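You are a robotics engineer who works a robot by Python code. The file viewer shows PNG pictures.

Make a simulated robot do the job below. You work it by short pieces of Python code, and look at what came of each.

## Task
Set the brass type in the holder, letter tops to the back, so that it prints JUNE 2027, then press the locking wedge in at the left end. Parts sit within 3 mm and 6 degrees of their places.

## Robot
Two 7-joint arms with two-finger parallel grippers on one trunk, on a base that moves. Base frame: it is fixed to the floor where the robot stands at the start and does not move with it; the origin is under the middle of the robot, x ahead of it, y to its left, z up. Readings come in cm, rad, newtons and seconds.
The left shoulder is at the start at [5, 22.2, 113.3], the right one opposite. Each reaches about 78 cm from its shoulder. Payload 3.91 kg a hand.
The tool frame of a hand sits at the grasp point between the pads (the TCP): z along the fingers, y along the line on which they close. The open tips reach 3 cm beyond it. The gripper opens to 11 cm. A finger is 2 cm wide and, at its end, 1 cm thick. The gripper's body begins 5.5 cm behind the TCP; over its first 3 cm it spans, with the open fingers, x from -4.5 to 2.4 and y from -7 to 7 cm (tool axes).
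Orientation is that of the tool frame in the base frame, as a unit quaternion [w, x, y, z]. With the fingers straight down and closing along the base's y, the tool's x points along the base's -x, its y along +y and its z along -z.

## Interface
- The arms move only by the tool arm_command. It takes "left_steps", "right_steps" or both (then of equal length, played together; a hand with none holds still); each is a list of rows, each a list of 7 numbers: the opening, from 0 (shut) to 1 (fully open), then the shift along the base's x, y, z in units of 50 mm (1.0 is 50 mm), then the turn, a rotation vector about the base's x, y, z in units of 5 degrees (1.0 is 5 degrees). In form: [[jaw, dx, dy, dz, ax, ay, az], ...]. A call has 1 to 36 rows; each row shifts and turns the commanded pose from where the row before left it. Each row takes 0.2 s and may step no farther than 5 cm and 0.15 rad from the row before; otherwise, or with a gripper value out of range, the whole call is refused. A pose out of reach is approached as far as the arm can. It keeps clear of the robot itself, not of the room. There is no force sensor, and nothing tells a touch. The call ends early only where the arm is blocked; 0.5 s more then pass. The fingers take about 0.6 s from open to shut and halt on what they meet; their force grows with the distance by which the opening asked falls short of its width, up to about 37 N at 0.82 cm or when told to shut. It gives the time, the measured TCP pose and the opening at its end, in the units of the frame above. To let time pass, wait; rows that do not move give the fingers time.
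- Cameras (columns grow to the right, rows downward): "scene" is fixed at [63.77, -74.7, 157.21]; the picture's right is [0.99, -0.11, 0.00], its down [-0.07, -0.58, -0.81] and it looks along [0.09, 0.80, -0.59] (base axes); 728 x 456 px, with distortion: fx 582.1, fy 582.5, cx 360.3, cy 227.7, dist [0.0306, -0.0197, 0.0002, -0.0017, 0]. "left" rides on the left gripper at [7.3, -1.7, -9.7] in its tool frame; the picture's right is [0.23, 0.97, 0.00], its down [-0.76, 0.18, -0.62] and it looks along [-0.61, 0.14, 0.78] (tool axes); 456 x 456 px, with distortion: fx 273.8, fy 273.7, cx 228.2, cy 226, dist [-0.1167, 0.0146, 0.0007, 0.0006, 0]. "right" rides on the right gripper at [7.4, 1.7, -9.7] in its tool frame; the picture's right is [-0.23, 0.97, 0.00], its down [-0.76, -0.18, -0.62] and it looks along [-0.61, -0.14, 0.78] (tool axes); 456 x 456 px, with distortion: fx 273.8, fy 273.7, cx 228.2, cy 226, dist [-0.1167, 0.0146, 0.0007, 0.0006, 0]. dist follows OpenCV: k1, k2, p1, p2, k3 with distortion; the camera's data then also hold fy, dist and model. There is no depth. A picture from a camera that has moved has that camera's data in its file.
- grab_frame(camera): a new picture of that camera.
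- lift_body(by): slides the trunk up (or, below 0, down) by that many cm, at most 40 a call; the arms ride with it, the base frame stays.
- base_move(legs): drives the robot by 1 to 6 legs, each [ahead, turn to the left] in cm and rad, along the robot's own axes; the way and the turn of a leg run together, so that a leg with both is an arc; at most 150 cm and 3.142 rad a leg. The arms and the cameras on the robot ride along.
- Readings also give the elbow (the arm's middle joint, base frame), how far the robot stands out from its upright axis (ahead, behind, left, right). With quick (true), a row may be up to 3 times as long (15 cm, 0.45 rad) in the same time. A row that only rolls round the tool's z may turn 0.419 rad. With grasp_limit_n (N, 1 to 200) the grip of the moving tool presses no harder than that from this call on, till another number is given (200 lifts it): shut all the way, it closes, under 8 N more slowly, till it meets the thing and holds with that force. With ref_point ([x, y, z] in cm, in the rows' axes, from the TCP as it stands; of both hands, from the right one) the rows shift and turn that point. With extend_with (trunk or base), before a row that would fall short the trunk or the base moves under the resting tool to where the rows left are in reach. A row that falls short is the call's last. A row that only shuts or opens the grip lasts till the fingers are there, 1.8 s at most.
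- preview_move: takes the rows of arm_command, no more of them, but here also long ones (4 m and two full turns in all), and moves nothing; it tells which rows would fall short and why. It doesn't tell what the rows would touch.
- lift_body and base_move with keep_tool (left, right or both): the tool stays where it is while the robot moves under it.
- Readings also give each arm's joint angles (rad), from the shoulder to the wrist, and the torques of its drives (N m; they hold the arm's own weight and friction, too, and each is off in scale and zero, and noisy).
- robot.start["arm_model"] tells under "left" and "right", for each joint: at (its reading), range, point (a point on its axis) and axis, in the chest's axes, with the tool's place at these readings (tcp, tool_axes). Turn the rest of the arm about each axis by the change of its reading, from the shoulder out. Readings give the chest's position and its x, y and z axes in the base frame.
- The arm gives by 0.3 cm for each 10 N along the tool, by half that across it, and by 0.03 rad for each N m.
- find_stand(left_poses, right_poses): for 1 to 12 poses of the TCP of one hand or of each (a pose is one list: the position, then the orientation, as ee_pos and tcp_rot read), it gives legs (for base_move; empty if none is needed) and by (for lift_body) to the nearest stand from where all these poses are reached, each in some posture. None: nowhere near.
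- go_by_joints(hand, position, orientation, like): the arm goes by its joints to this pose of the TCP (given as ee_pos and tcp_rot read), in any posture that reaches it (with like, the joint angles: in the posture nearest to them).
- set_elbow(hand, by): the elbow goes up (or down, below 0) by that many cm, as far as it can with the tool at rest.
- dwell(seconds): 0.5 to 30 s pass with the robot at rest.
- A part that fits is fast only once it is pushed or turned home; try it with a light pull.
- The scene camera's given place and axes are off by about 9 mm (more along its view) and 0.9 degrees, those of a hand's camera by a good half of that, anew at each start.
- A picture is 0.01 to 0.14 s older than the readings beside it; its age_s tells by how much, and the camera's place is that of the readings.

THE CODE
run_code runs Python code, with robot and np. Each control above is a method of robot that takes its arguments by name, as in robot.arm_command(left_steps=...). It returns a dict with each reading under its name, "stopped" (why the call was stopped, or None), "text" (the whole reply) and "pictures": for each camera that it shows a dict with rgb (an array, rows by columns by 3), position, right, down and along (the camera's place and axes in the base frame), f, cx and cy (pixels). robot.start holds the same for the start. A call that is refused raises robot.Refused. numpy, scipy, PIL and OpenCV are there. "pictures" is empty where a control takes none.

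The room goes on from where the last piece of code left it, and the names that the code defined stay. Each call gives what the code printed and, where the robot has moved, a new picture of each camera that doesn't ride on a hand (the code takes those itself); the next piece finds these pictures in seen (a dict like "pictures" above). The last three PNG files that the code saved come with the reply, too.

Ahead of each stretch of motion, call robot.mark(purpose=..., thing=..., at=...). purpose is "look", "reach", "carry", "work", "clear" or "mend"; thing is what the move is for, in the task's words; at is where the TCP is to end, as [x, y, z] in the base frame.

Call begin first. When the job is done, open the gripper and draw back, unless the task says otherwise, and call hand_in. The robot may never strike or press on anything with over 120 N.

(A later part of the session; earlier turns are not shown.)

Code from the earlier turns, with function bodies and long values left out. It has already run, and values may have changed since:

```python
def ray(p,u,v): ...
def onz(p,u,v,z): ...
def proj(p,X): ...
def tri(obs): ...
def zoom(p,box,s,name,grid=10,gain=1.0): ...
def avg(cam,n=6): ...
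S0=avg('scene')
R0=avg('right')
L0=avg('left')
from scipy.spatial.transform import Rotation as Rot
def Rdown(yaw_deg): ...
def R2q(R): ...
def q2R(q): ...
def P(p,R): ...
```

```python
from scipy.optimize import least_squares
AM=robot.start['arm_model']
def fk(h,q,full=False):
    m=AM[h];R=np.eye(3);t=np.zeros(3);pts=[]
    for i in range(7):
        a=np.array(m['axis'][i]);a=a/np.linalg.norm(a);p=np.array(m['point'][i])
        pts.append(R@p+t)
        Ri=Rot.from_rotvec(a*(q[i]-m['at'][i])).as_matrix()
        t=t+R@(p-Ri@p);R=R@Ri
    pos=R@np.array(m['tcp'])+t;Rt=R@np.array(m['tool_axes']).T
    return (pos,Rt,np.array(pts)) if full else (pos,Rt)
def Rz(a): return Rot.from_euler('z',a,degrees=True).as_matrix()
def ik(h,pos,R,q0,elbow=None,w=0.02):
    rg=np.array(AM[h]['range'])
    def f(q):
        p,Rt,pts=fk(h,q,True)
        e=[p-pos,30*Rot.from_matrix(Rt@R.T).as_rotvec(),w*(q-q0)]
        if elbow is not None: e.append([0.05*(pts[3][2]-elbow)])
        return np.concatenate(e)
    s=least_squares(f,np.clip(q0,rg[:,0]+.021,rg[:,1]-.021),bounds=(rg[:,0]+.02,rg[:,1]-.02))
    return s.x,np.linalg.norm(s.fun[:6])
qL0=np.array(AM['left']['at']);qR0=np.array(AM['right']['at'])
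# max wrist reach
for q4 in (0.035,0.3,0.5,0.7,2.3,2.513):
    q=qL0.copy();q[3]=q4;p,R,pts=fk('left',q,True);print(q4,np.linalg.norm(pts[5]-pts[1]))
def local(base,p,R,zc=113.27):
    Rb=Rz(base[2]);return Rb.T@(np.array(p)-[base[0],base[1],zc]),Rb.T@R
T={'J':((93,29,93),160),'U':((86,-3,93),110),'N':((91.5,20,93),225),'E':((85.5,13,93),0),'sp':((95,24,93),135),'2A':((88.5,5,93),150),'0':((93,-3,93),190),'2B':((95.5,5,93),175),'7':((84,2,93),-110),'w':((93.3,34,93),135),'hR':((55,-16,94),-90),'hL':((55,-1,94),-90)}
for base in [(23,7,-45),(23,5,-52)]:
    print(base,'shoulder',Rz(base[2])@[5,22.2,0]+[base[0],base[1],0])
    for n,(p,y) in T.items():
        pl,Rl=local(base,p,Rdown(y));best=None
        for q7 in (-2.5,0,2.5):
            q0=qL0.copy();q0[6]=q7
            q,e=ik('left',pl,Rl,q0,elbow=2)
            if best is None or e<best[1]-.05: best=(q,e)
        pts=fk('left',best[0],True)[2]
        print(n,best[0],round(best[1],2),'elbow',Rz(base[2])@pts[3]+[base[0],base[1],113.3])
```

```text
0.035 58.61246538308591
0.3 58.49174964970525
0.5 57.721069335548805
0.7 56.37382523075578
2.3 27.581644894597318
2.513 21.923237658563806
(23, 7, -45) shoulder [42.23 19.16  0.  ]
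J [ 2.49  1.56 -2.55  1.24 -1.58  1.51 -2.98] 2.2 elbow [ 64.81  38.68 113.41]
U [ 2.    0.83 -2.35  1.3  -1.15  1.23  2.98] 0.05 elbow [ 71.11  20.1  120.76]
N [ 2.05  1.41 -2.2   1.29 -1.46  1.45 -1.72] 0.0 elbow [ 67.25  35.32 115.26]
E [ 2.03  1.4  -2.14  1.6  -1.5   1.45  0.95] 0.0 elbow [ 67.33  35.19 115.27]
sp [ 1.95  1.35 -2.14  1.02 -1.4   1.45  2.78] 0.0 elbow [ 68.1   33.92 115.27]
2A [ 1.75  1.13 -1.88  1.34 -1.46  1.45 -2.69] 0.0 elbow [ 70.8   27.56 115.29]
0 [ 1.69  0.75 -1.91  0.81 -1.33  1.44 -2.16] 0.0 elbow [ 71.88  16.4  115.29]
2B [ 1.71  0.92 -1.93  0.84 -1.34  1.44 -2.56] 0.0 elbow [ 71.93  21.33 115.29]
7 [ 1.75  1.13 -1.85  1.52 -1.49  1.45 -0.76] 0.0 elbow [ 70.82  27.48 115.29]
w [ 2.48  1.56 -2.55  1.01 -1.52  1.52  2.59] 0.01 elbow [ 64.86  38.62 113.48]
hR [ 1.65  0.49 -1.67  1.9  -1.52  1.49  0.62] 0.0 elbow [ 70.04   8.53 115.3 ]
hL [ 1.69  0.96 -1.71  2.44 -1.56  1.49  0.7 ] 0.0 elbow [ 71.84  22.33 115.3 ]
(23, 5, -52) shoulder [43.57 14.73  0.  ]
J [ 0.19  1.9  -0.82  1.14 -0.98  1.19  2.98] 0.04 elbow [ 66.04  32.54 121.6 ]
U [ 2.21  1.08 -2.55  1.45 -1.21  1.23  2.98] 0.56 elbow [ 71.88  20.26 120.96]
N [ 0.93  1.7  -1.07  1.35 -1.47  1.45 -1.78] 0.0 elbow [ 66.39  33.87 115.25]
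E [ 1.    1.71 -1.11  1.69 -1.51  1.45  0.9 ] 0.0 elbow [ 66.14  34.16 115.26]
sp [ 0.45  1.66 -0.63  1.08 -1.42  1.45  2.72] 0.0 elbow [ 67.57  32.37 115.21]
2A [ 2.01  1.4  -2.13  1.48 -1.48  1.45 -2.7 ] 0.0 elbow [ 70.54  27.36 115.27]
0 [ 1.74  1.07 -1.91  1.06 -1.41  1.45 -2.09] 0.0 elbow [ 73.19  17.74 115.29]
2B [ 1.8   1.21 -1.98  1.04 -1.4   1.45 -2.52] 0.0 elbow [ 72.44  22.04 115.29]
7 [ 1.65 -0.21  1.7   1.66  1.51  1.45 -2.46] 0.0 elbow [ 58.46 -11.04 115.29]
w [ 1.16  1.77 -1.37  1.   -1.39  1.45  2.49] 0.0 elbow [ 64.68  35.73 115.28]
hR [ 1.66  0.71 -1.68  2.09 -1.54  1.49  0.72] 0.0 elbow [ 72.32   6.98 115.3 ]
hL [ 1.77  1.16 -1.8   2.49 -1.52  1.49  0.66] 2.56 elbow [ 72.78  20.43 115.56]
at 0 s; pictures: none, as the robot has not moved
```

```python
from scipy.interpolate import PchipInterpolator, CubicSpline
ST={'r':robot.start}
CMD={'left':dict(p=np.array(robot.start['left_ee_pos']),yaw=180.,R=q2R(robot.start['left_tcp_rot']),jaw=1.0),
     'right':dict(p=np.array(robot.start['right_ee_pos']),yaw=180.,R=q2R(robot.start['right_tcp_rot']),jaw=1.0)}
def Rtool(yaw,lean=0.):
    return Rdown(yaw)@Rot.from_euler('y',lean,degrees=True).as_matrix()
def samples(h,wps,vmax=4.0,wmax=0.14,n=None,ramp=2.5):
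    """wps: list of (x,y,z,yaw[,lean]); smooth path from the commanded pose"""
    c=CMD[h];W=[list(c['p'])+[c['yaw'],c.get('lean',0.)]]+[list(w)+[0.]*(5-len(w)) for w in wps];W=np.array(W,float)
    cost=lambda D:np.maximum(np.linalg.norm(D[:,:3],axis=1)/vmax,np.radians(np.hypot(D[:,3],D[:,4]))/wmax)
    s=np.r_[0,np.cumsum(np.maximum(cost(np.diff(W,axis=0)),1e-3)**0.7)]
    f=PchipInterpolator(s,W);u=np.linspace(0,s[-1],600);X=f(u)
    L=np.r_[0,np.cumsum(cost(np.diff(X,axis=0))+1e-9)]
    def prof(n):
        k=np.arange(n)+.5;v=np.minimum(1,np.minimum(k,n-k)/ramp);return v
    if n is None:
        n=1
        while prof(n).sum()<L[-1]: n+=1
    v=prof(n);return f(np.interp(np.cumsum(v)/v.sum()*L[-1],L,u))
def torows(h,X,jaw=None):
    c=CMD[h];p=c['p'].copy();R=c['R'].copy();rows=[]
    J=np.full(len(X),c['jaw']) if jaw is None else (np.full(len(X),jaw) if np.isscalar(jaw) else jaw)
    for x,j in zip(X,J):
        Rn=Rtool(x[3],x[4]);rv=np.degrees(Rot.from_matrix(Rn@R.T).as_rotvec())/5
        rows.append([float(j)]+[float(a) for a in (x[:3]-p)/5]+[float(a) for a in rv]);p=x[:3].copy();R=Rn
    return rows
def commit(h,x,j): CMD[h].update(p=np.array(x[:3]),yaw=float(x[3]),lean=float(x[4]),R=Rtool(x[3],x[4]),jaw=float(j))
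def yawof(R): return np.degrees(np.arctan2(R[1,0],R[0,0]))
def show(r,h='left'):
    ST['r']=r;R=q2R(r[h+'_tcp_rot'])
    print('t',r['time'],'stopped',r['stopped'],h,'tcp',r[h+'_ee_pos'],'cmd',CMD[h]['p'],'yaw %.2f'%yawof(R),'rot err',np.degrees(Rot.from_matrix(R@CMD[h]['R'].T).as_rotvec()),'w',r[h+'_gripper_width'])
    print('   q',r[h+'_joint angles'],'elbow',r[h+'_elbow'],'chest',r['chest position'],'tq',r[h+'_joint torques'])
def play(X,jaw=None,h='left',**kw):
    rows=torows(h,X,jaw)
    for i in range(0,len(rows),36):
        r=robot.arm_command(**{h+'_steps':rows[i:i+36]},**kw)
        k=min(i+36,len(rows))-1;commit(h,X[k],rows[k][0])
        if r['stopped']: print(r['text']);break
    show(r,h);return r
XL=samples('left',[(38,11,113,280),(54,6,105,360)]);XR=samples('right',[(28,-24,106,180)],n=14)
print(len(XL),len(XR));print(XL)
print(robot.preview_move(left_steps=torows('left',XL))['text'])
print(robot.preview_move(right_steps=torows('right',XR))['text'])
```

```text
25 14
[[ 23.94  14.67 118.78 181.59   0.  ]
 [ 24.5   14.55 118.59 186.37   0.  ]
 [ 25.46  14.33 118.25 194.34   0.  ]
 [ 26.46  14.09 117.88 202.3    0.  ]
 [ 27.49  13.84 117.48 210.27   0.  ]
 [ 28.56  13.57 117.05 218.23   0.  ]
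 [ 29.67  13.28 116.61 226.19   0.  ]
 [ 30.81  12.98 116.13 234.16   0.  ]
 [ 31.98  12.67 115.64 242.12   0.  ]
 [ 33.19  12.34 115.12 250.09   0.  ]
 [ 34.43  12.   114.58 258.05   0.  ]
 [ 35.7   11.65 114.02 266.02   0.  ]
 [ 37.    11.28 113.45 273.98   0.  ]
 [ 38.33  10.91 112.85 281.95   0.  ]
 [ 39.71  10.51 112.22 289.91   0.  ]
 [ 41.14  10.09 111.55 297.88   0.  ]
 [ 42.62   9.64 110.83 305.84   0.  ]
 [ 44.16   9.17 110.08 313.81   0.  ]
 [ 45.74   8.67 109.29 321.77   0.  ]
 [ 47.37   8.15 108.45 329.73   0.  ]
 [ 49.06   7.61 107.59 337.7    0.  ]
 [ 50.78   7.05 106.69 345.66   0.  ]
 [ 52.55   6.48 105.76 353.63   0.  ]
 [ 53.64   6.12 105.19 358.41   0.  ]
 [ 54.     6.   105.   360.     0.  ]]
every row is in reach
every row is in reach
at 0 s; pictures: scene
```

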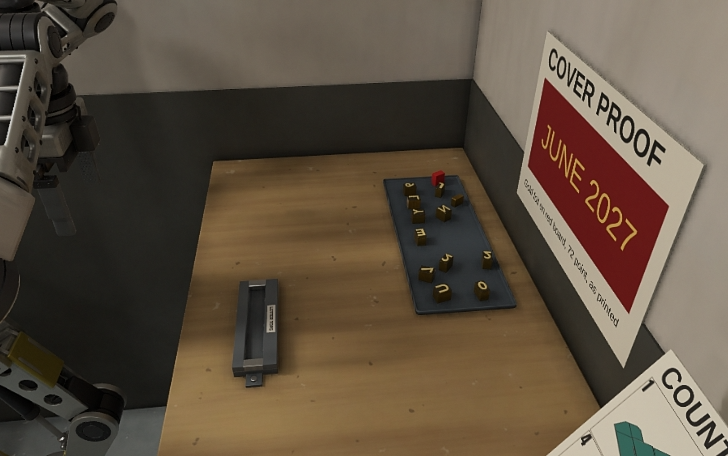

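```python
VIEWS={}
def snap(name,cam='left',n=5):
    p=avg(cam,n);p['tcp']=np.array(ST['r'][cam+'_ee_pos']) if cam!='scene' else None
    p['Rt']=q2R(ST['r'][cam+'_tcp_rot']) if cam!='scene' else None
    p['cmd']=(CMD['left']['p'].copy(),CMD['left']['R'].copy());p['w']=ST['r']['left_gripper_width']
    VIEWS[name]=p;return p
robot.mark(purpose='reach',thing='brass type J (arms into place for the drive to the table)',at=[54,6,105])
XL=samples('left',[(37,10,113,275)]);XR=samples('right',[(28,-24,106,180)],n=len(XL))
r=robot.arm_command(left_steps=torows('left',XL),right_steps=torows('right',XR))
commit('left',XL[-1],1);commit('right',XR[-1],1);show(r);show(r,'right');print(r['stands out'],r['pictures'].keys())
p=snap('t1');zoom(p,(0,0,456,456),2,'a.png',grid=20,gain=1.2)
```

```text
t 3.5 stopped None left tcp [36.83, 10.05, 113.11] cmd [ 37.  10. 113.] yaw -84.89 rot err [0.15 0.17 0.11] w 11.01
   q [2.206, 0.569, -1.696, 1.824, -0.997, 1.66, -0.237] elbow [25.89, 36.68, 128.66] chest [-0.09, -0.03, 113.3] tq [9.8, 0.84, 5.02, -2.4, 0.04, 0.03, -0.18]
t 3.5 stopped None right tcp [27.91, -23.84, 105.94] cmd [ 28. -24. 106.] yaw 180.00 rot err [0. 0. 0.] w 10.98
   q [1.836, 1.21, -1.344, 2.367, -1.155, 1.826, -1.92] elbow [16.55, -49.52, 117.04] chest [-0.09, -0.03, 113.3] tq [7.72, -2.21, 4.63, -2.54, 0.1, 0.27, 0.12]
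[44.0, 29.3, 42.6, 55.5] dict_keys([])
at 4 s; pictures: scene, a.png
```

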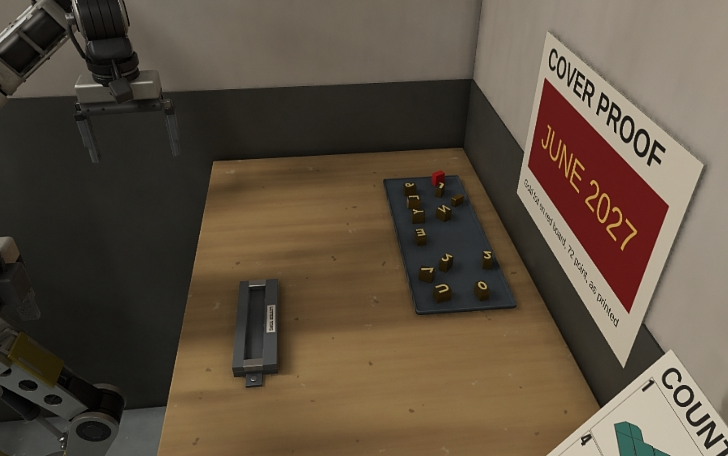

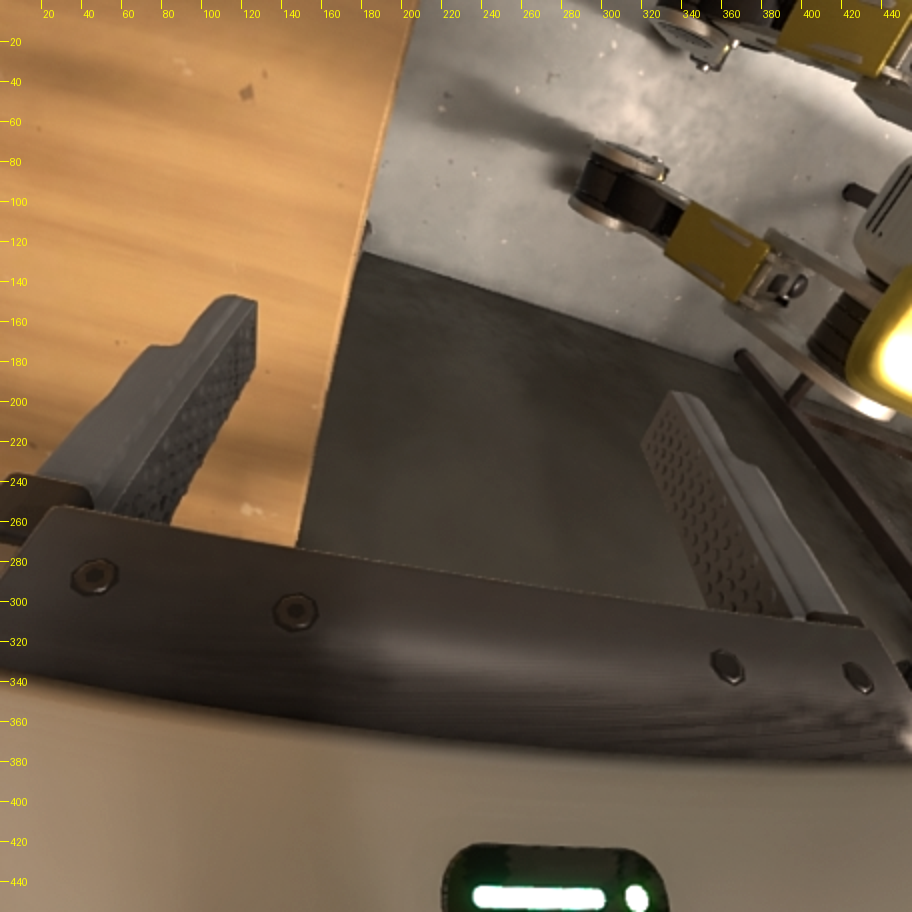

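```python
p=VIEWS['t1']
print('rack',onz(p,368,176,0),onz(p,424,94,0),'wall',onz(p,182,125,0),onz(p,365,186,0))
XL=samples('left',[(54,5,105,360)])
r=play(XL);print(r['stands out'])
p=snap('t2');zoom(p,(0,0,456,456),2,'a.png',grid=20,gain=1.2)
```

```text
rack [-49.9   42.52  -0.  ] [-50.74  -2.1    0.  ] wall [46.48 47.53  0.  ] [-51.94  48.16  -0.  ]
t 6.6 stopped None left tcp [53.97, 5.31, 105.23] cmd [ 54.   5. 105.] yaw -0.11 rot err [ 0.    0.11 -0.11] w 11.01
   q [2.004, 0.134, -2.0, 1.033, -1.018, 1.503, 0.785] elbow [32.27, 24.28, 125.0] chest [0.07, -0.08, 113.38] tq [13.49, 1.74, 4.37, -2.97, -0.14, 0.05, -0.15]
[64.0, 29.3, 31.8, 55.5]
at 7 s; pictures: scene, a.png
```

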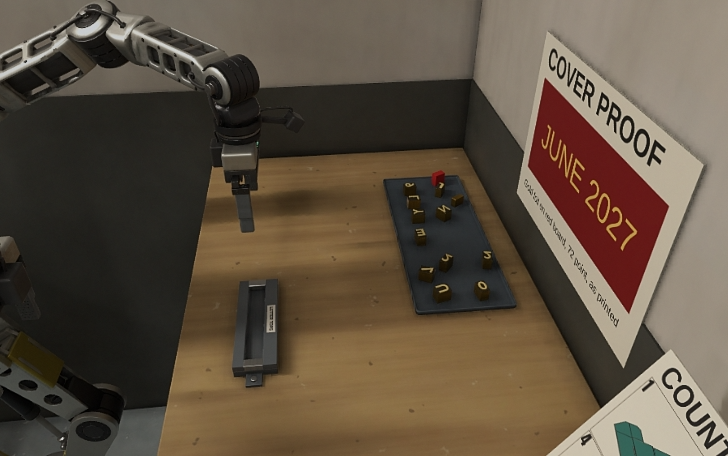

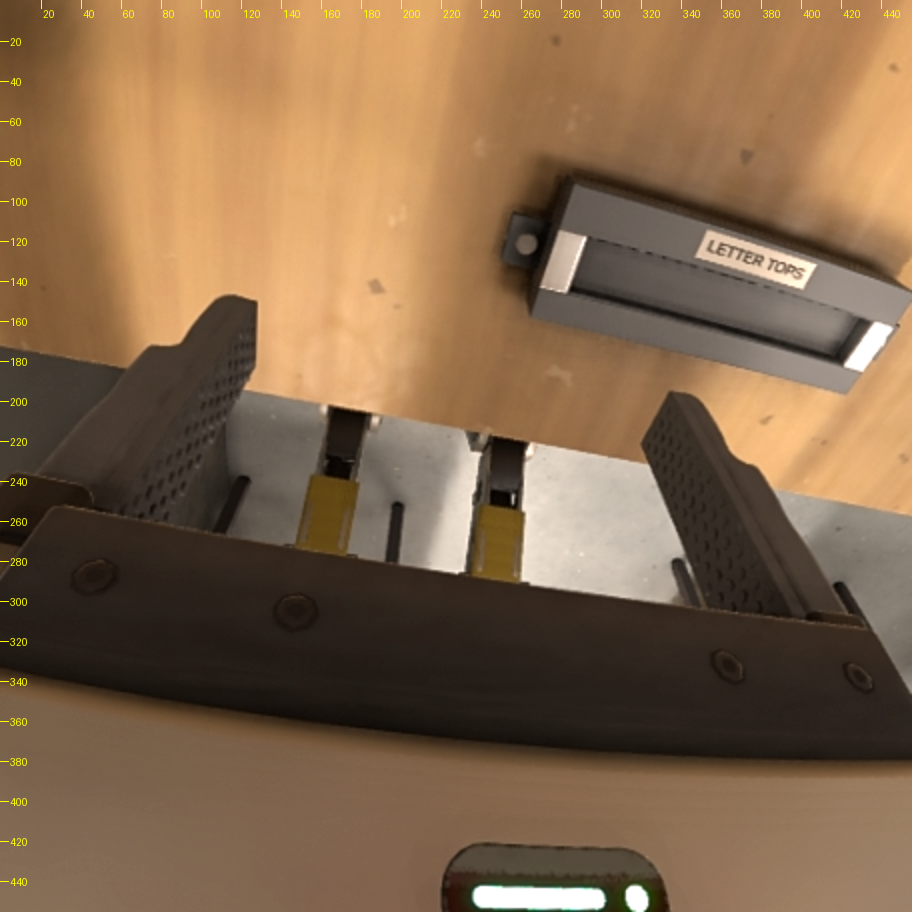

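```python
robot.mark(purpose='reach',thing='brass type on the tray (drive up to the table)',at=[72,18,105])
r=robot.base_move(legs=[[4,0.2],[16,0]])
print(r['text']);ST['r']=r
p=snap('t3');zoom(p,(0,0,456,456),2,'a.png',grid=20,gain=1.2)
s=snap('s3','scene');zoom(s,(0,100,300,456),3,'b.png',grid=20,gain=1.8)
```

```text
time: 9.0
left_ee_pos: [71.25, 19.68, 105.01]
left_tcp_rot: [0.0, 0.995, 0.101, 0.001]
left_gripper_width: 11.01
left_joint angles: [2.004, 0.134, -2.0, 1.037, -1.019, 1.503, 0.785]
left_joint torques: [14.42, 2.42, 4.47, -2.42, -0.1, -0.05, -0.15]
left_elbow: [46.14, 33.74, 124.88]
right_ee_pos: [51.75, -14.18, 105.86]
right_tcp_rot: [0.0, -0.102, 0.995, 0.0]
right_gripper_width: 10.98
right_joint angles: [1.834, 1.208, -1.344, 2.368, -1.155, 1.826, -1.916]
right_joint torques: [7.97, -1.3, 4.62, -2.17, 0.09, 0.23, 0.05]
right_elbow: [45.97, -41.25, 116.8]
trunk travel left (down, up): [-37.5, 10.8]
robot x, y, heading: [19.5, 3.6, 0.2]
stands out: [64.0, 29.3, 31.8, 55.5]
chest position: [19.57, 3.61, 113.27]
chest axes: [[0.9791, 0.2034, -0.0004], [-0.2034, 0.9791, 0.0], [0.0004, 0.0001, 1.0]]
at 9 s; pictures: scene, a.png, b.png
```

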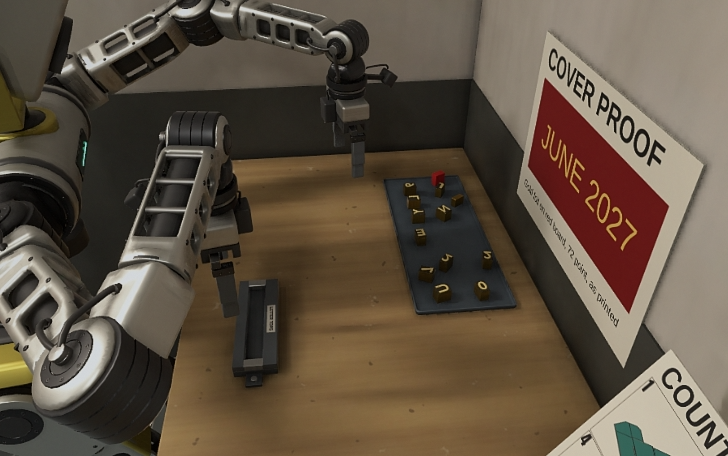

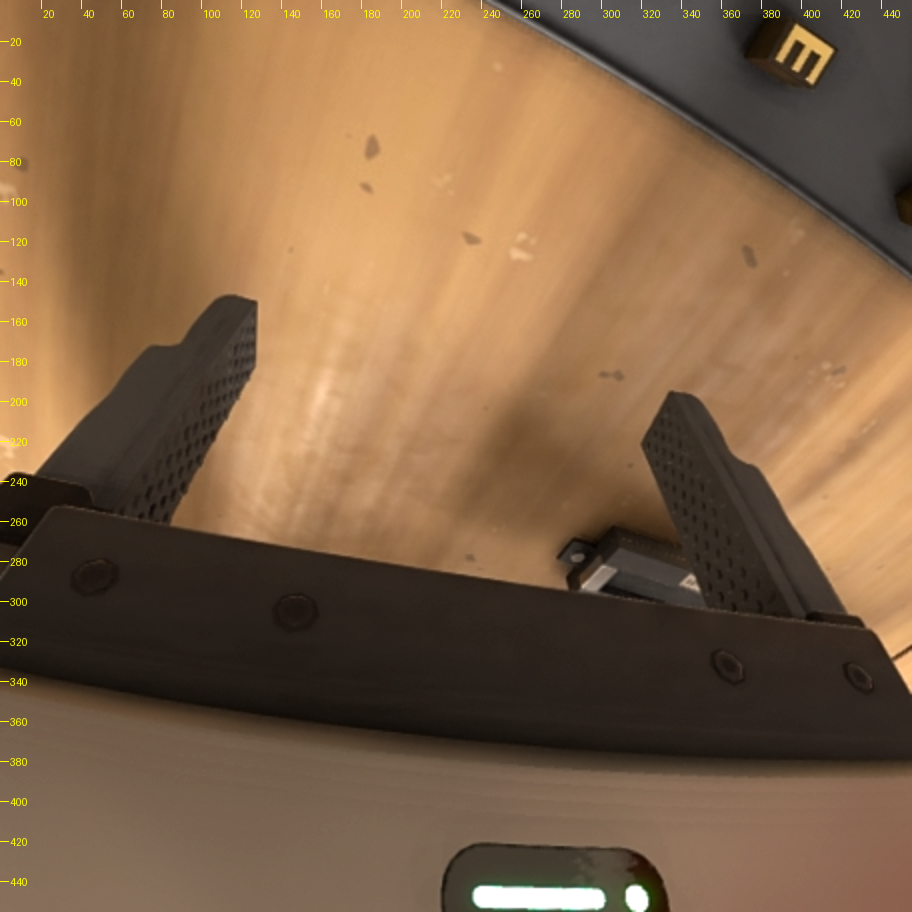

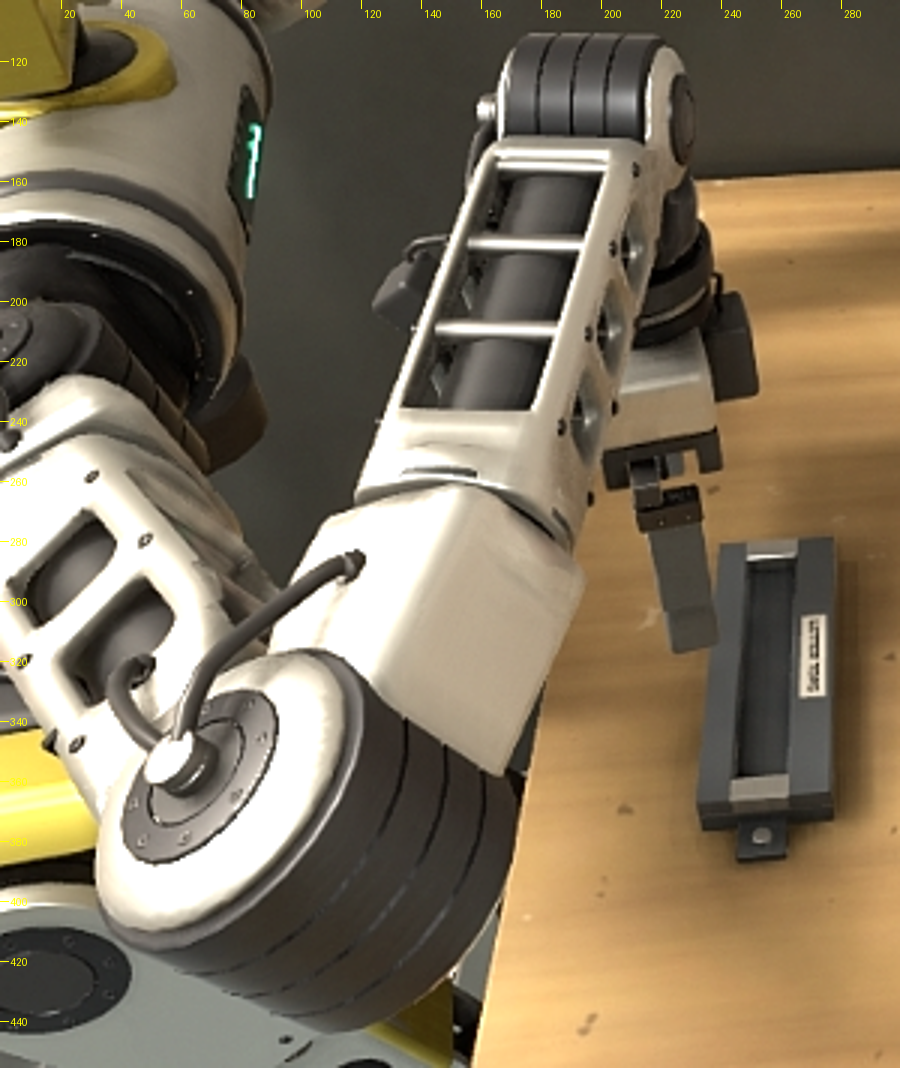

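```python
p=VIEWS['t1']
for uv in [(427,115),(422,178),(403,168),(437,150),(428,42)]:
    print(uv,[onz(p,*uv,z) for z in (80,85,90,95,100)])
Rb=Rz(np.degrees(.2034))
for uv in [(88,240),(80,218),(70,257),(87,140),(78,210),(92,298),(80,275)]:
    print(uv,[Rb.T@(onz(VIEWS['s3'],*uv,z)-[19.57,3.61,0]) for z in (80,85,90,95,100)])
zoom(p,(330,0,456,230),5,'a.png',grid=20,gain=1.2)
zoom(VIEWS['s3'],(0,170,140,340),6,'b.png',grid=20,gain=2.5)
t2=VIEWS['t2']
for n,uv,s,r,l in [('FL',(263.5,156.5),(239.3,280.6),(298,198.7),(122.5,226)),('BL',(286,89),(277.3,278.3),(301,229.5),(123,250)),('FR',(423,196),(231.5,367),(184,221.5),(21,208.5))]:
    print(n,tri([(t2,*uv),(R0,*r)]),tri([(t2,*uv),(L0,*l)]),tri([(t2,*uv),(S0,*s)]))
```

```text
(427, 115) [array([ 5.28,  3.74, 80.  ]), array([ 9.27,  3.66, 85.  ]), array([13.26,  3.58, 90.  ]), array([17.25,  3.5 , 95.  ]), array([ 21.24,   3.41, 100.  ])]
(422, 178) [array([-2.09, 13.49, 80.  ]), array([ 2.77, 12.27, 85.  ]), array([ 7.62, 11.05, 90.  ]), array([12.47,  9.83, 95.  ]), array([ 17.32,   8.61, 100.  ])]
(403, 168) [array([ 2.96, 13.15, 80.  ]), array([ 7.22, 11.97, 85.  ]), array([11.49, 10.78, 90.  ]), array([15.75,  9.6 , 95.  ]), array([ 20.01,   8.42, 100.  ])]
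(437, 150) [array([-0.86,  7.94, 80.  ]), array([ 3.85,  7.37, 85.  ]), array([ 8.56,  6.8 , 90.  ]), array([13.27,  6.23, 95.  ]), array([ 17.98,   5.65, 100.  ])]
(428, 42) [array([12.17, -5.  , 80.  ]), array([15.36, -4.06, 85.  ]), array([18.54, -3.12, 90.  ]), array([21.73, -2.18, 95.  ]), array([ 24.91,  -1.23, 100.  ])]
(88, 240) [array([ 2.88, 29.47, 80.  ]), array([ 4.47, 22.02, 85.  ]), array([ 6.07, 14.56, 90.  ]), array([ 7.66,  7.11, 95.  ]), array([  9.25,  -0.34, 100.  ])]
(80, 218) [array([ 0.78, 38.93, 80.  ]), array([ 2.51, 30.86, 85.  ]), array([ 4.24, 22.8 , 90.  ]), array([ 5.97, 14.73, 95.  ]), array([  7.7 ,   6.66, 100.  ])]
(70, 257) [array([-0.39, 24.36, 80.  ]), array([ 1.42, 17.24, 85.  ]), array([ 3.22, 10.11, 90.  ]), array([ 5.02,  2.99, 95.  ]), array([  6.83,  -4.13, 100.  ])]
(87, 140) [array([ 0.56, 79.25, 80.  ]), array([ 2.3 , 68.57, 85.  ]), array([ 4.04, 57.89, 90.  ]), array([ 5.78, 47.22, 95.  ]), array([  7.53,  36.54, 100.  ])]
(78, 210) [array([ 0.17, 42.55, 80.  ]), array([ 1.94, 34.25, 85.  ]), array([ 3.7 , 25.95, 90.  ]), array([ 5.47, 17.65, 95.  ]), array([  7.24,   9.35, 100.  ])]
(92, 298) [array([ 4.45,  9.57, 80.  ]), array([ 5.94,  3.4 , 85.  ]), array([ 7.43, -2.76, 90.  ]), array([ 8.92, -8.93, 95.  ]), array([ 10.41, -15.09, 100.  ])]
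(80, 275) [array([ 1.9 , 17.53, 80.  ]), array([ 3.56, 10.85, 85.  ]), array([ 5.21,  4.17, 90.  ]), array([ 6.87, -2.51, 95.  ]), array([  8.52,  -9.19, 100.  ])]
FL (array([50.97,  0.49, 88.74]), [0.3431741219137395, 0.3431741219137445]) (array([51.25,  1.01, 89.7 ]), [0.038219520921330144, 0.03821952092133477]) (array([52.04,  1.6 , 92.  ]), [0.13629771298144444, 0.13629771298143678])
BL (array([57.68,  0.5 , 88.45]), [0.24534461053252568, 0.24534461053251969]) (array([57.75,  0.95, 89.52]), [0.03301193758004098, 0.033011937580041784]) (array([58.19,  1.56, 91.98]), [0.08066356852651216, 0.0806635685265078])
FR (array([ 51.11, -18.63,  89.2 ]), [0.07852862966381069, 0.07852862966381689]) (array([ 51.34, -18.3 ,  89.78]), [0.10486710270223729, 0.10486710270222997]) (array([ 51.85, -16.59,  91.37]), [0.13918459459668073, 0.13918459459667631])
at 9 s; pictures: a.png, b.png
```

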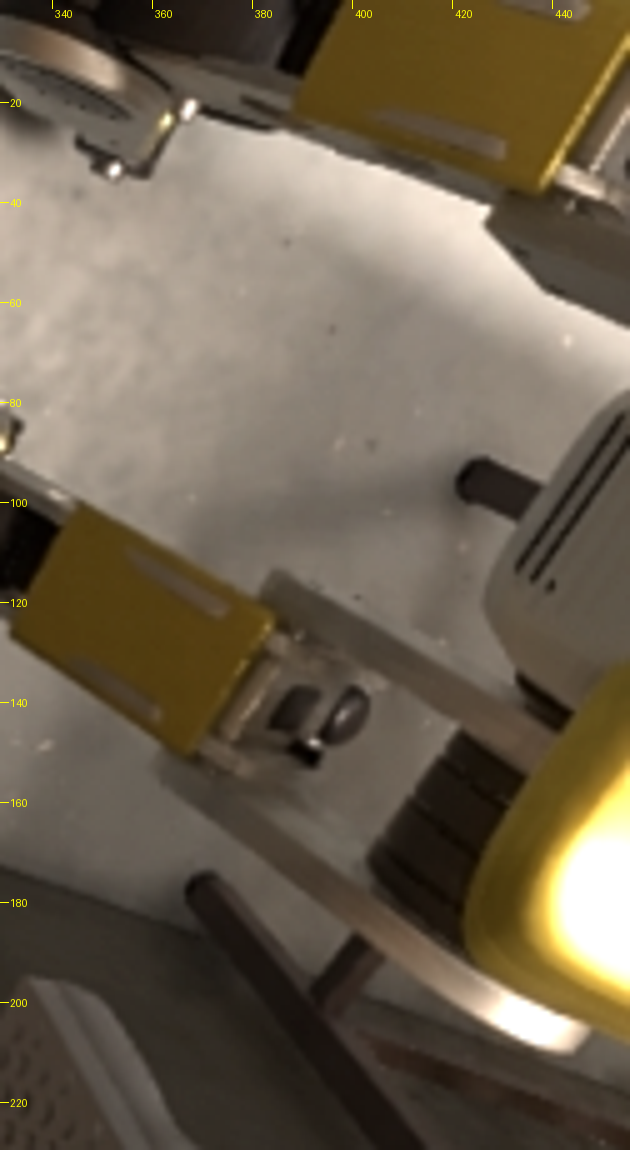

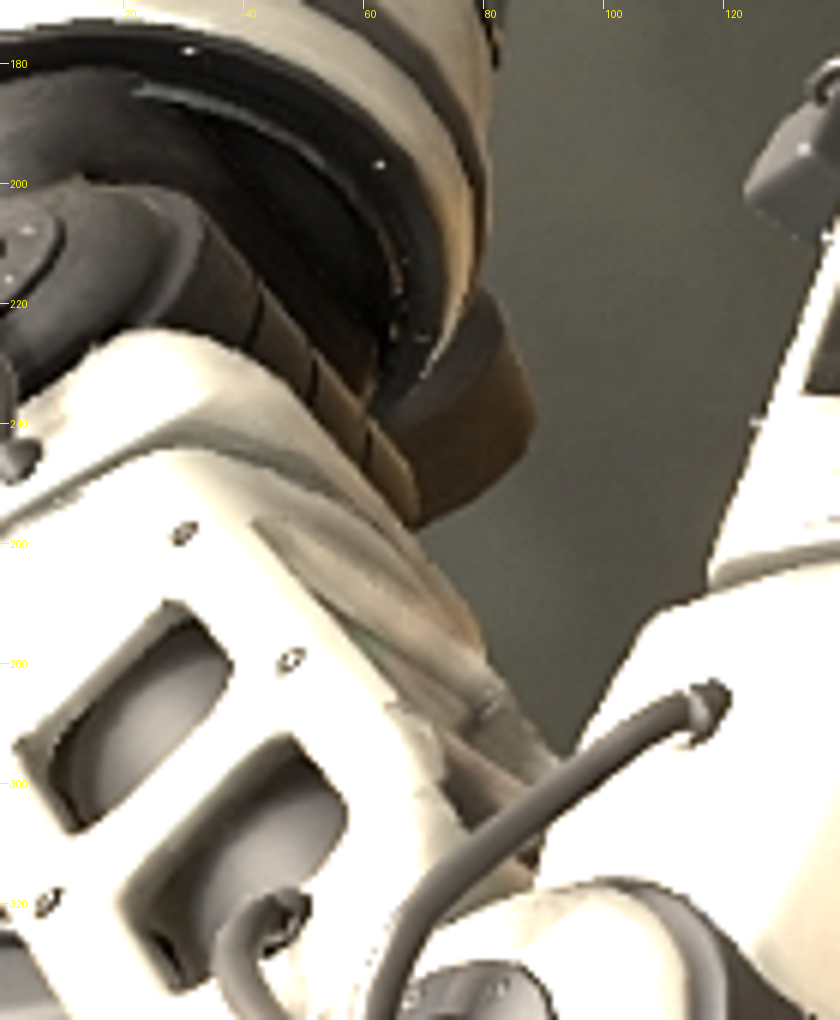

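```python
robot.mark(purpose='reach',thing='brass type on the tray (last step to the working stand)',at=[70,-24,105])
r=robot.base_move(legs=[[5.5,0],[0,-0.87]])
print(r['text']);ST['r']=r
p=snap('t4');zoom(p,(0,0,456,456),2,'a.png',grid=20,gain=1.2)
s=snap('s4','scene');zoom(s,(0,100,300,456),3,'b.png',grid=20,gain=1.8)
```

```text
time: 16.2
left_ee_pos: [72.17, -22.13, 105.16]
left_tcp_rot: [0.0, 0.953, -0.302, 0.001]
left_gripper_width: 11.01
left_joint angles: [2.004, 0.134, -1.998, 1.033, -1.019, 1.503, 0.784]
left_joint torques: [13.83, 2.16, 4.11, -2.61, -0.04, -0.06, -0.1]
left_elbow: [65.4, 5.93, 125.09]
right_ee_pos: [33.93, -31.04, 105.95]
right_tcp_rot: [-0.001, 0.301, 0.954, 0.0]
right_gripper_width: 10.98
right_joint angles: [1.833, 1.208, -1.344, 2.368, -1.157, 1.824, -1.916]
right_joint torques: [7.96, -1.76, 4.49, -2.06, 0.08, 0.23, 0.06]
right_elbow: [10.35, -45.3, 116.84]
trunk travel left (down, up): [-37.5, 10.8]
robot x, y, heading: [25.07, 4.6, -0.615]
stands out: [64.0, 29.3, 31.8, 55.5]
chest position: [24.93, 4.57, 113.3]
chest axes: [[0.8188, -0.5741, 0.0], [0.5741, 0.8188, 0.0], [0.0, 0.0, 1.0]]
stopped in leg 2: the robot was blocked (the scanner: something stands in the base's way); the commanded pose is now the measured one
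at 16 s; pictures: scene, a.png, b.png
```

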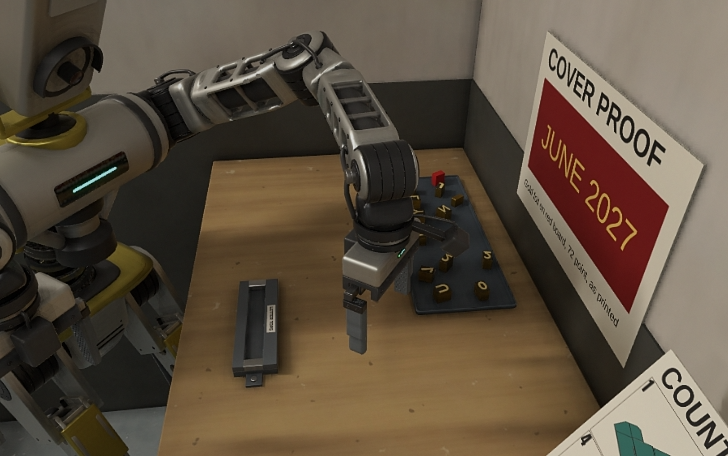

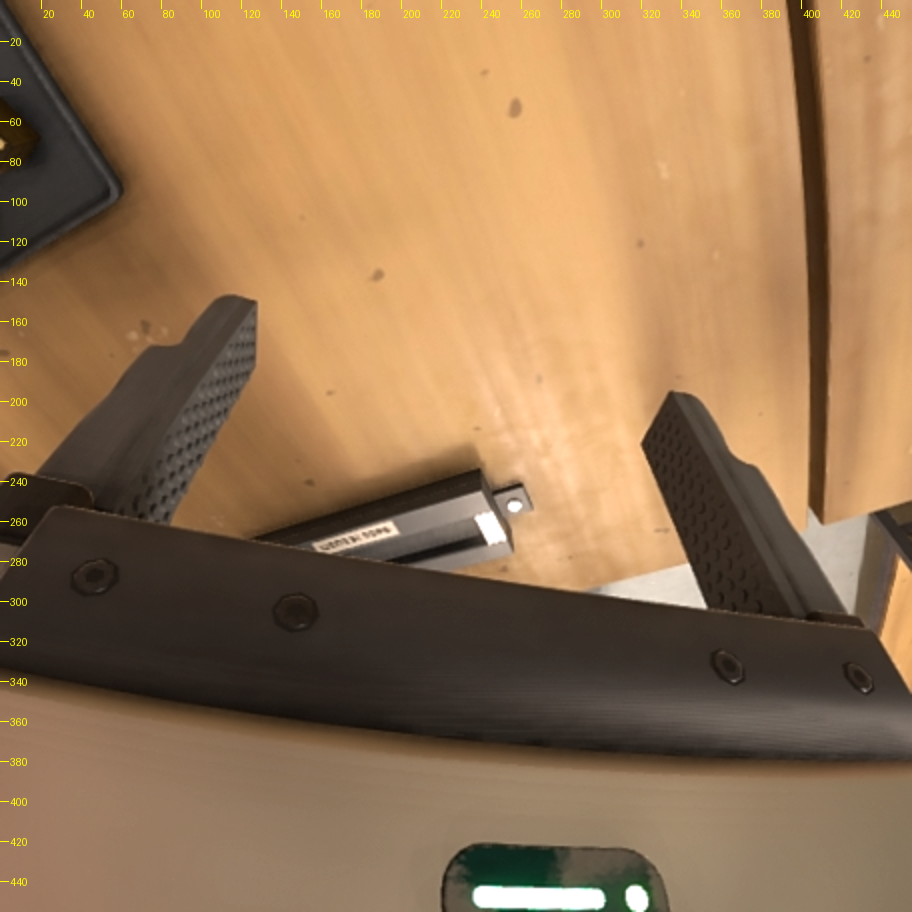

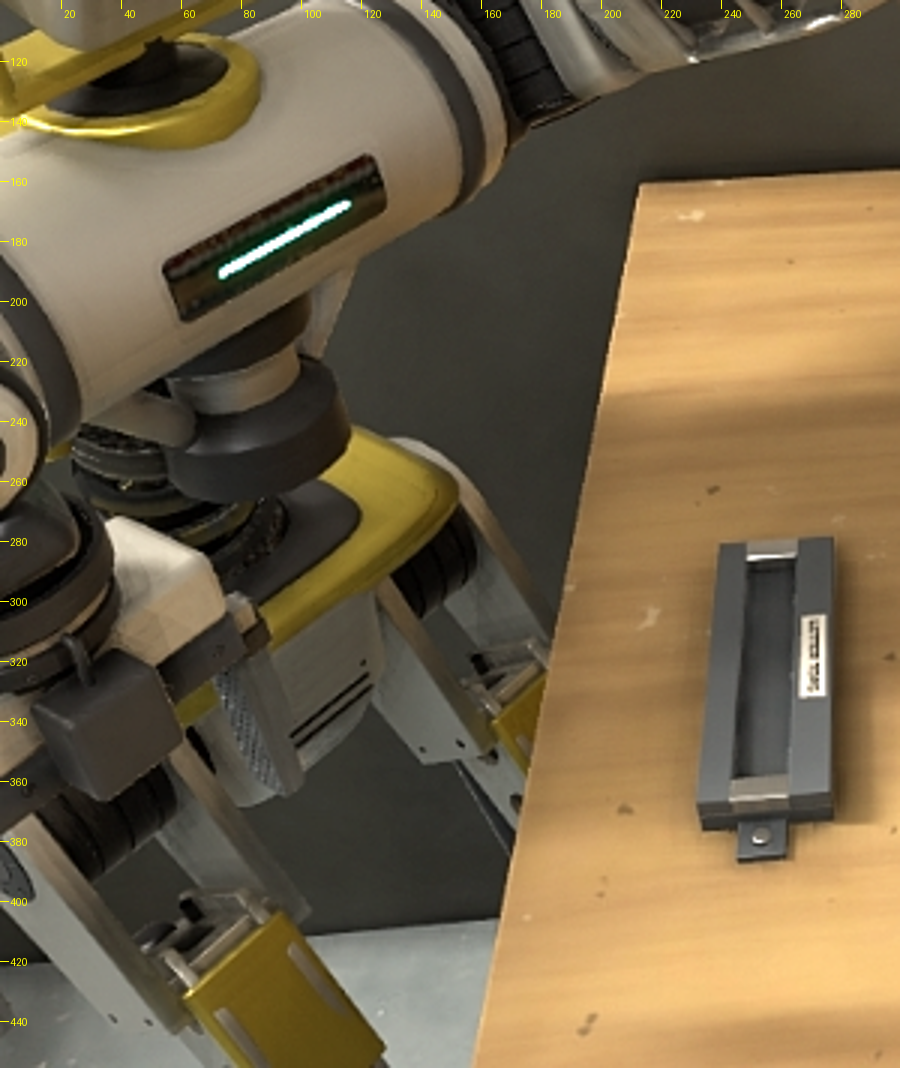

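```python
r=ST['r']
for h in('left','right'):
    R=q2R(r[h+'_tcp_rot']);CMD[h].update(p=np.array(r[h+'_ee_pos']),R=R,yaw=yawof(R),lean=0.)
robot.mark(purpose='reach',thing='brass type J',at=[92,29,93])
X=samples('left',[(87,3,102,80)])
print(robot.preview_move(left_steps=torows('left',X))['text'])
r=play(X)
p=snap('v1');zoom(p,(0,0,456,300),3,'a.png',grid=20,gain=1.2)
```

```text
every row is in reach
t 20.0 stopped None left tcp [86.86, 3.16, 101.8] cmd [ 87.   3. 102.] yaw 79.86 rot err [-0.24  0.1  -0.14] w 11.01
   q [2.082, 0.829, -2.155, 1.314, -1.192, 1.478, 2.374] elbow [69.45, 26.29, 122.87] chest [24.92, 4.57, 113.28] tq [12.09, -2.17, 5.23, -1.59, -0.12, -0.06, -0.1]
at 20 s; pictures: scene, a.png
```

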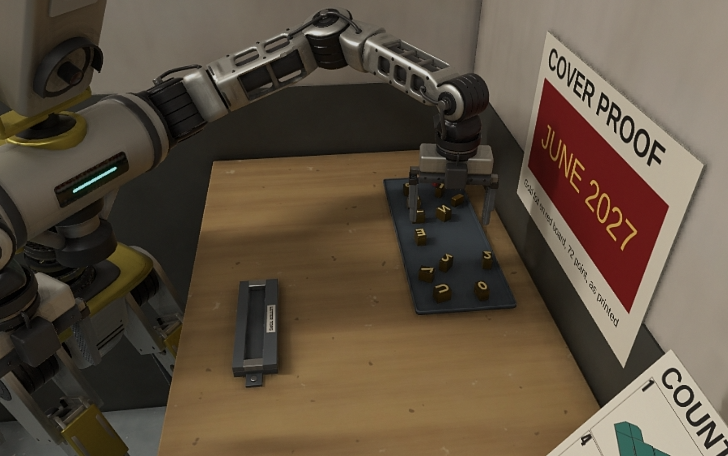

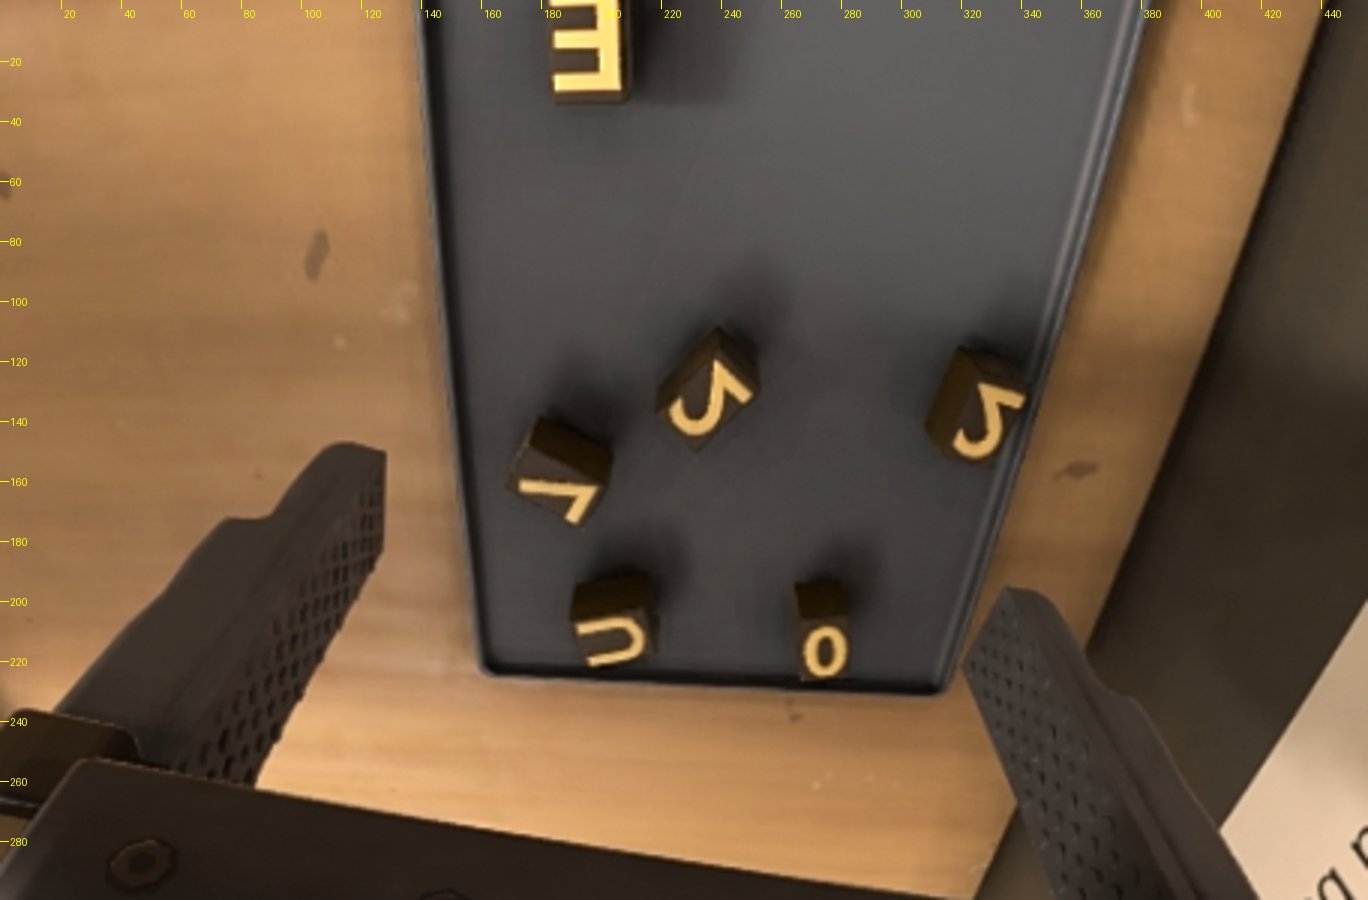

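```python
v1=VIEWS['v1']
for n,uv,s in [('2A',(235,133),(446,257)),('2B',(328,139),(486.7,254.3)),('7',(185,164),(426.5,269)),('U',(203.5,213),(441.5,287.5)),('0',(274.5,216.5),(482,285))]:
    print(n,onz(v1,*uv,90.5),tri([(v1,*uv),(S0,*s)]))
print('E',tri([(v1,195.5,13),(VIEWS['t3'],402,26.5)]))
for z in (87,88): print('back edge',onz(v1,440,0,z),onz(v1,363,213,z),onz(v1,325,298,z))
print('speck',tri([(v1,106,85),(VIEWS['t3'],374,128)]),'tray corner',tri([(v1,160,224),(VIEWS['t4'],61,97)]))
BASE=(24.93,4.57,-35.05)
def swivels(p,yaw,q0,zs=(4,7,10,12,14,16),lean=0):
    pl,Rl=local(BASE,p,Rtool(yaw,lean))
    for ez in zs:
        rg=np.array(AM['left']['range'])
        def f(q):
            pp,Rt,pts=fk('left',q,True)
            return np.r_[pp-pl,30*Rot.from_matrix(Rt@Rl.T).as_rotvec(),.3*(pts[3][2]-ez),.01*(q-q0)]
        lo=rg[:,0].copy();hi=rg[:,1].copy();lo[6]=-9;hi[6]=9
        s=least_squares(f,np.clip(q0,lo+.01,hi-.01),bounds=(lo,hi));pts=fk('left',s.x,True)[2]
        print(ez,s.x,round(np.linalg.norm(s.fun[:6]),2),Rz(BASE[2])@pts[3]+[BASE[0],BASE[1],113.3])
qn=np.array(ST['r']['left_joint angles'])
pl,Rl=fk('left',qn);print(Rz(BASE[2])@pl+[BASE[0],BASE[1],113.3])
swivels((92,29,93),160,qn);swivels((90,27,100),160,qn)
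```

```text
2A [87.51  3.14 90.5 ] (array([87.73,  3.67, 92.2 ]), [0.3019555734397406, 0.3019555734397473])
2B [94.99  3.15 90.5 ] (array([94.95,  3.59, 92.02]), [0.5204578258366273, 0.5204578258366452])
7 [83.48  0.27 90.5 ] (array([83.84,  1.01, 92.06]), [0.12885955712174874, 0.12885955712172617])
U [85.03 -4.75 90.5 ] (array([85.33, -3.79, 91.88]), [0.20085778902310877, 0.20085778902312154])
0 [91.84 -4.8  90.5 ] (array([91.97, -3.99, 91.81]), [0.45138534098734656, 0.4513853409873659])
E (array([84.35, 10.96, 90.95]), [0.20272381903926265, 0.20272381903926795])
back edge [102.66  14.06  87.  ] [102.79  -6.3   87.  ] [102.75 -22.01  87.  ]
back edge [102.    13.92  88.  ] [102.14  -5.61  88.  ] [102.09 -20.68  88.  ]
speck (array([76.68,  5.85, 88.05]), [0.2140610425275458, 0.2140610425275476]) tray corner (array([80.09, -7.97, 88.41]), [0.04024342698265965, 0.040243426982646185])
[ 86.96   3.06 101.91]
4 [ 2.16  1.29 -2.44  1.17 -1.31  1.37  3.19] 0.0 [ 65.11  38.04 117.3 ]
7 [ 2.24  1.26 -2.57  1.16 -1.25  1.33  3.17] 0.1 [ 65.27  37.59 118.28]
10 [ 2.23  1.25 -2.57  1.16 -1.24  1.33  3.17] 0.24 [ 65.37  37.43 118.35]
12 [ 2.23  1.25 -2.57  1.15 -1.24  1.34  3.17] 0.34 [ 65.43  37.33 118.4 ]
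14 [ 2.23  1.24 -2.57  1.15 -1.23  1.34  3.17] 0.42 [ 65.49  37.23 118.45]
16 [ 2.22  1.24 -2.57  1.14 -1.23  1.34  3.16] 0.51 [ 65.55  37.14 118.5 ]
4 [ 2.24  1.35 -2.21  1.3  -1.45  1.62  3.31] 0.0 [ 63.99  39.39 117.3 ]
7 [ 2.48  1.29 -2.57  1.29 -1.33  1.53  3.29] 0.05 [ 63.81  38.96 119.67]
10 [ 2.47  1.27 -2.57  1.28 -1.32  1.53  3.28] 0.28 [ 63.97  38.71 119.87]
12 [ 2.47  1.27 -2.57  1.27 -1.31  1.53  3.28] 0.42 [ 64.07  38.55 120.  ]
14 [ 2.46  1.26 -2.57  1.27 -1.3   1.53  3.28] 0.56 [ 64.16  38.39 120.12]
16 [ 2.45  1.25 -2.57  1.26 -1.3   1.53  3.28] 0.69 [ 64.25  38.24 120.23]
at 20 s; pictures: none, as the robot has not moved
```

```python
X=samples('left',[(90.5,22.5,99,78)])
print(robot.preview_move(left_steps=torows('left',X))['text'])
swivels((90.5,22.5,99),78,qn,zs=(0,4,7))
r=play(X)
p=snap('v2');zoom(p,(0,0,456,300),3,'a.png',grid=20,gain=1.2)
```

```text
every row is in reach
0 [ 1.53  1.29 -1.35  1.3  -1.63  1.74  1.97] 0.0 [ 66.1   37.16 113.3 ]
4 [ 2.05  1.27 -2.06  1.3  -1.43  1.59  1.97] 0.0 [ 65.71  37.25 117.3 ]
7 [ 2.32  1.2  -2.47  1.3  -1.28  1.47  1.94] 0.0 [ 65.45  36.64 120.3 ]
t 22.1 stopped None left tcp [90.53, 22.55, 99.02] cmd [90.5 22.5 99. ] yaw 78.39 rot err [0.   0.   0.39] w 11.01
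   q [2.094, 1.269, -2.114, 1.304, -1.415, 1.571, 1.97] elbow [65.69, 37.27, 117.52] chest [24.94, 4.57, 113.29] tq [8.64, -4.52, 5.45, -0.13, -0.18, 0.11, -0.1]
at 22 s; pictures: scene, a.png
```

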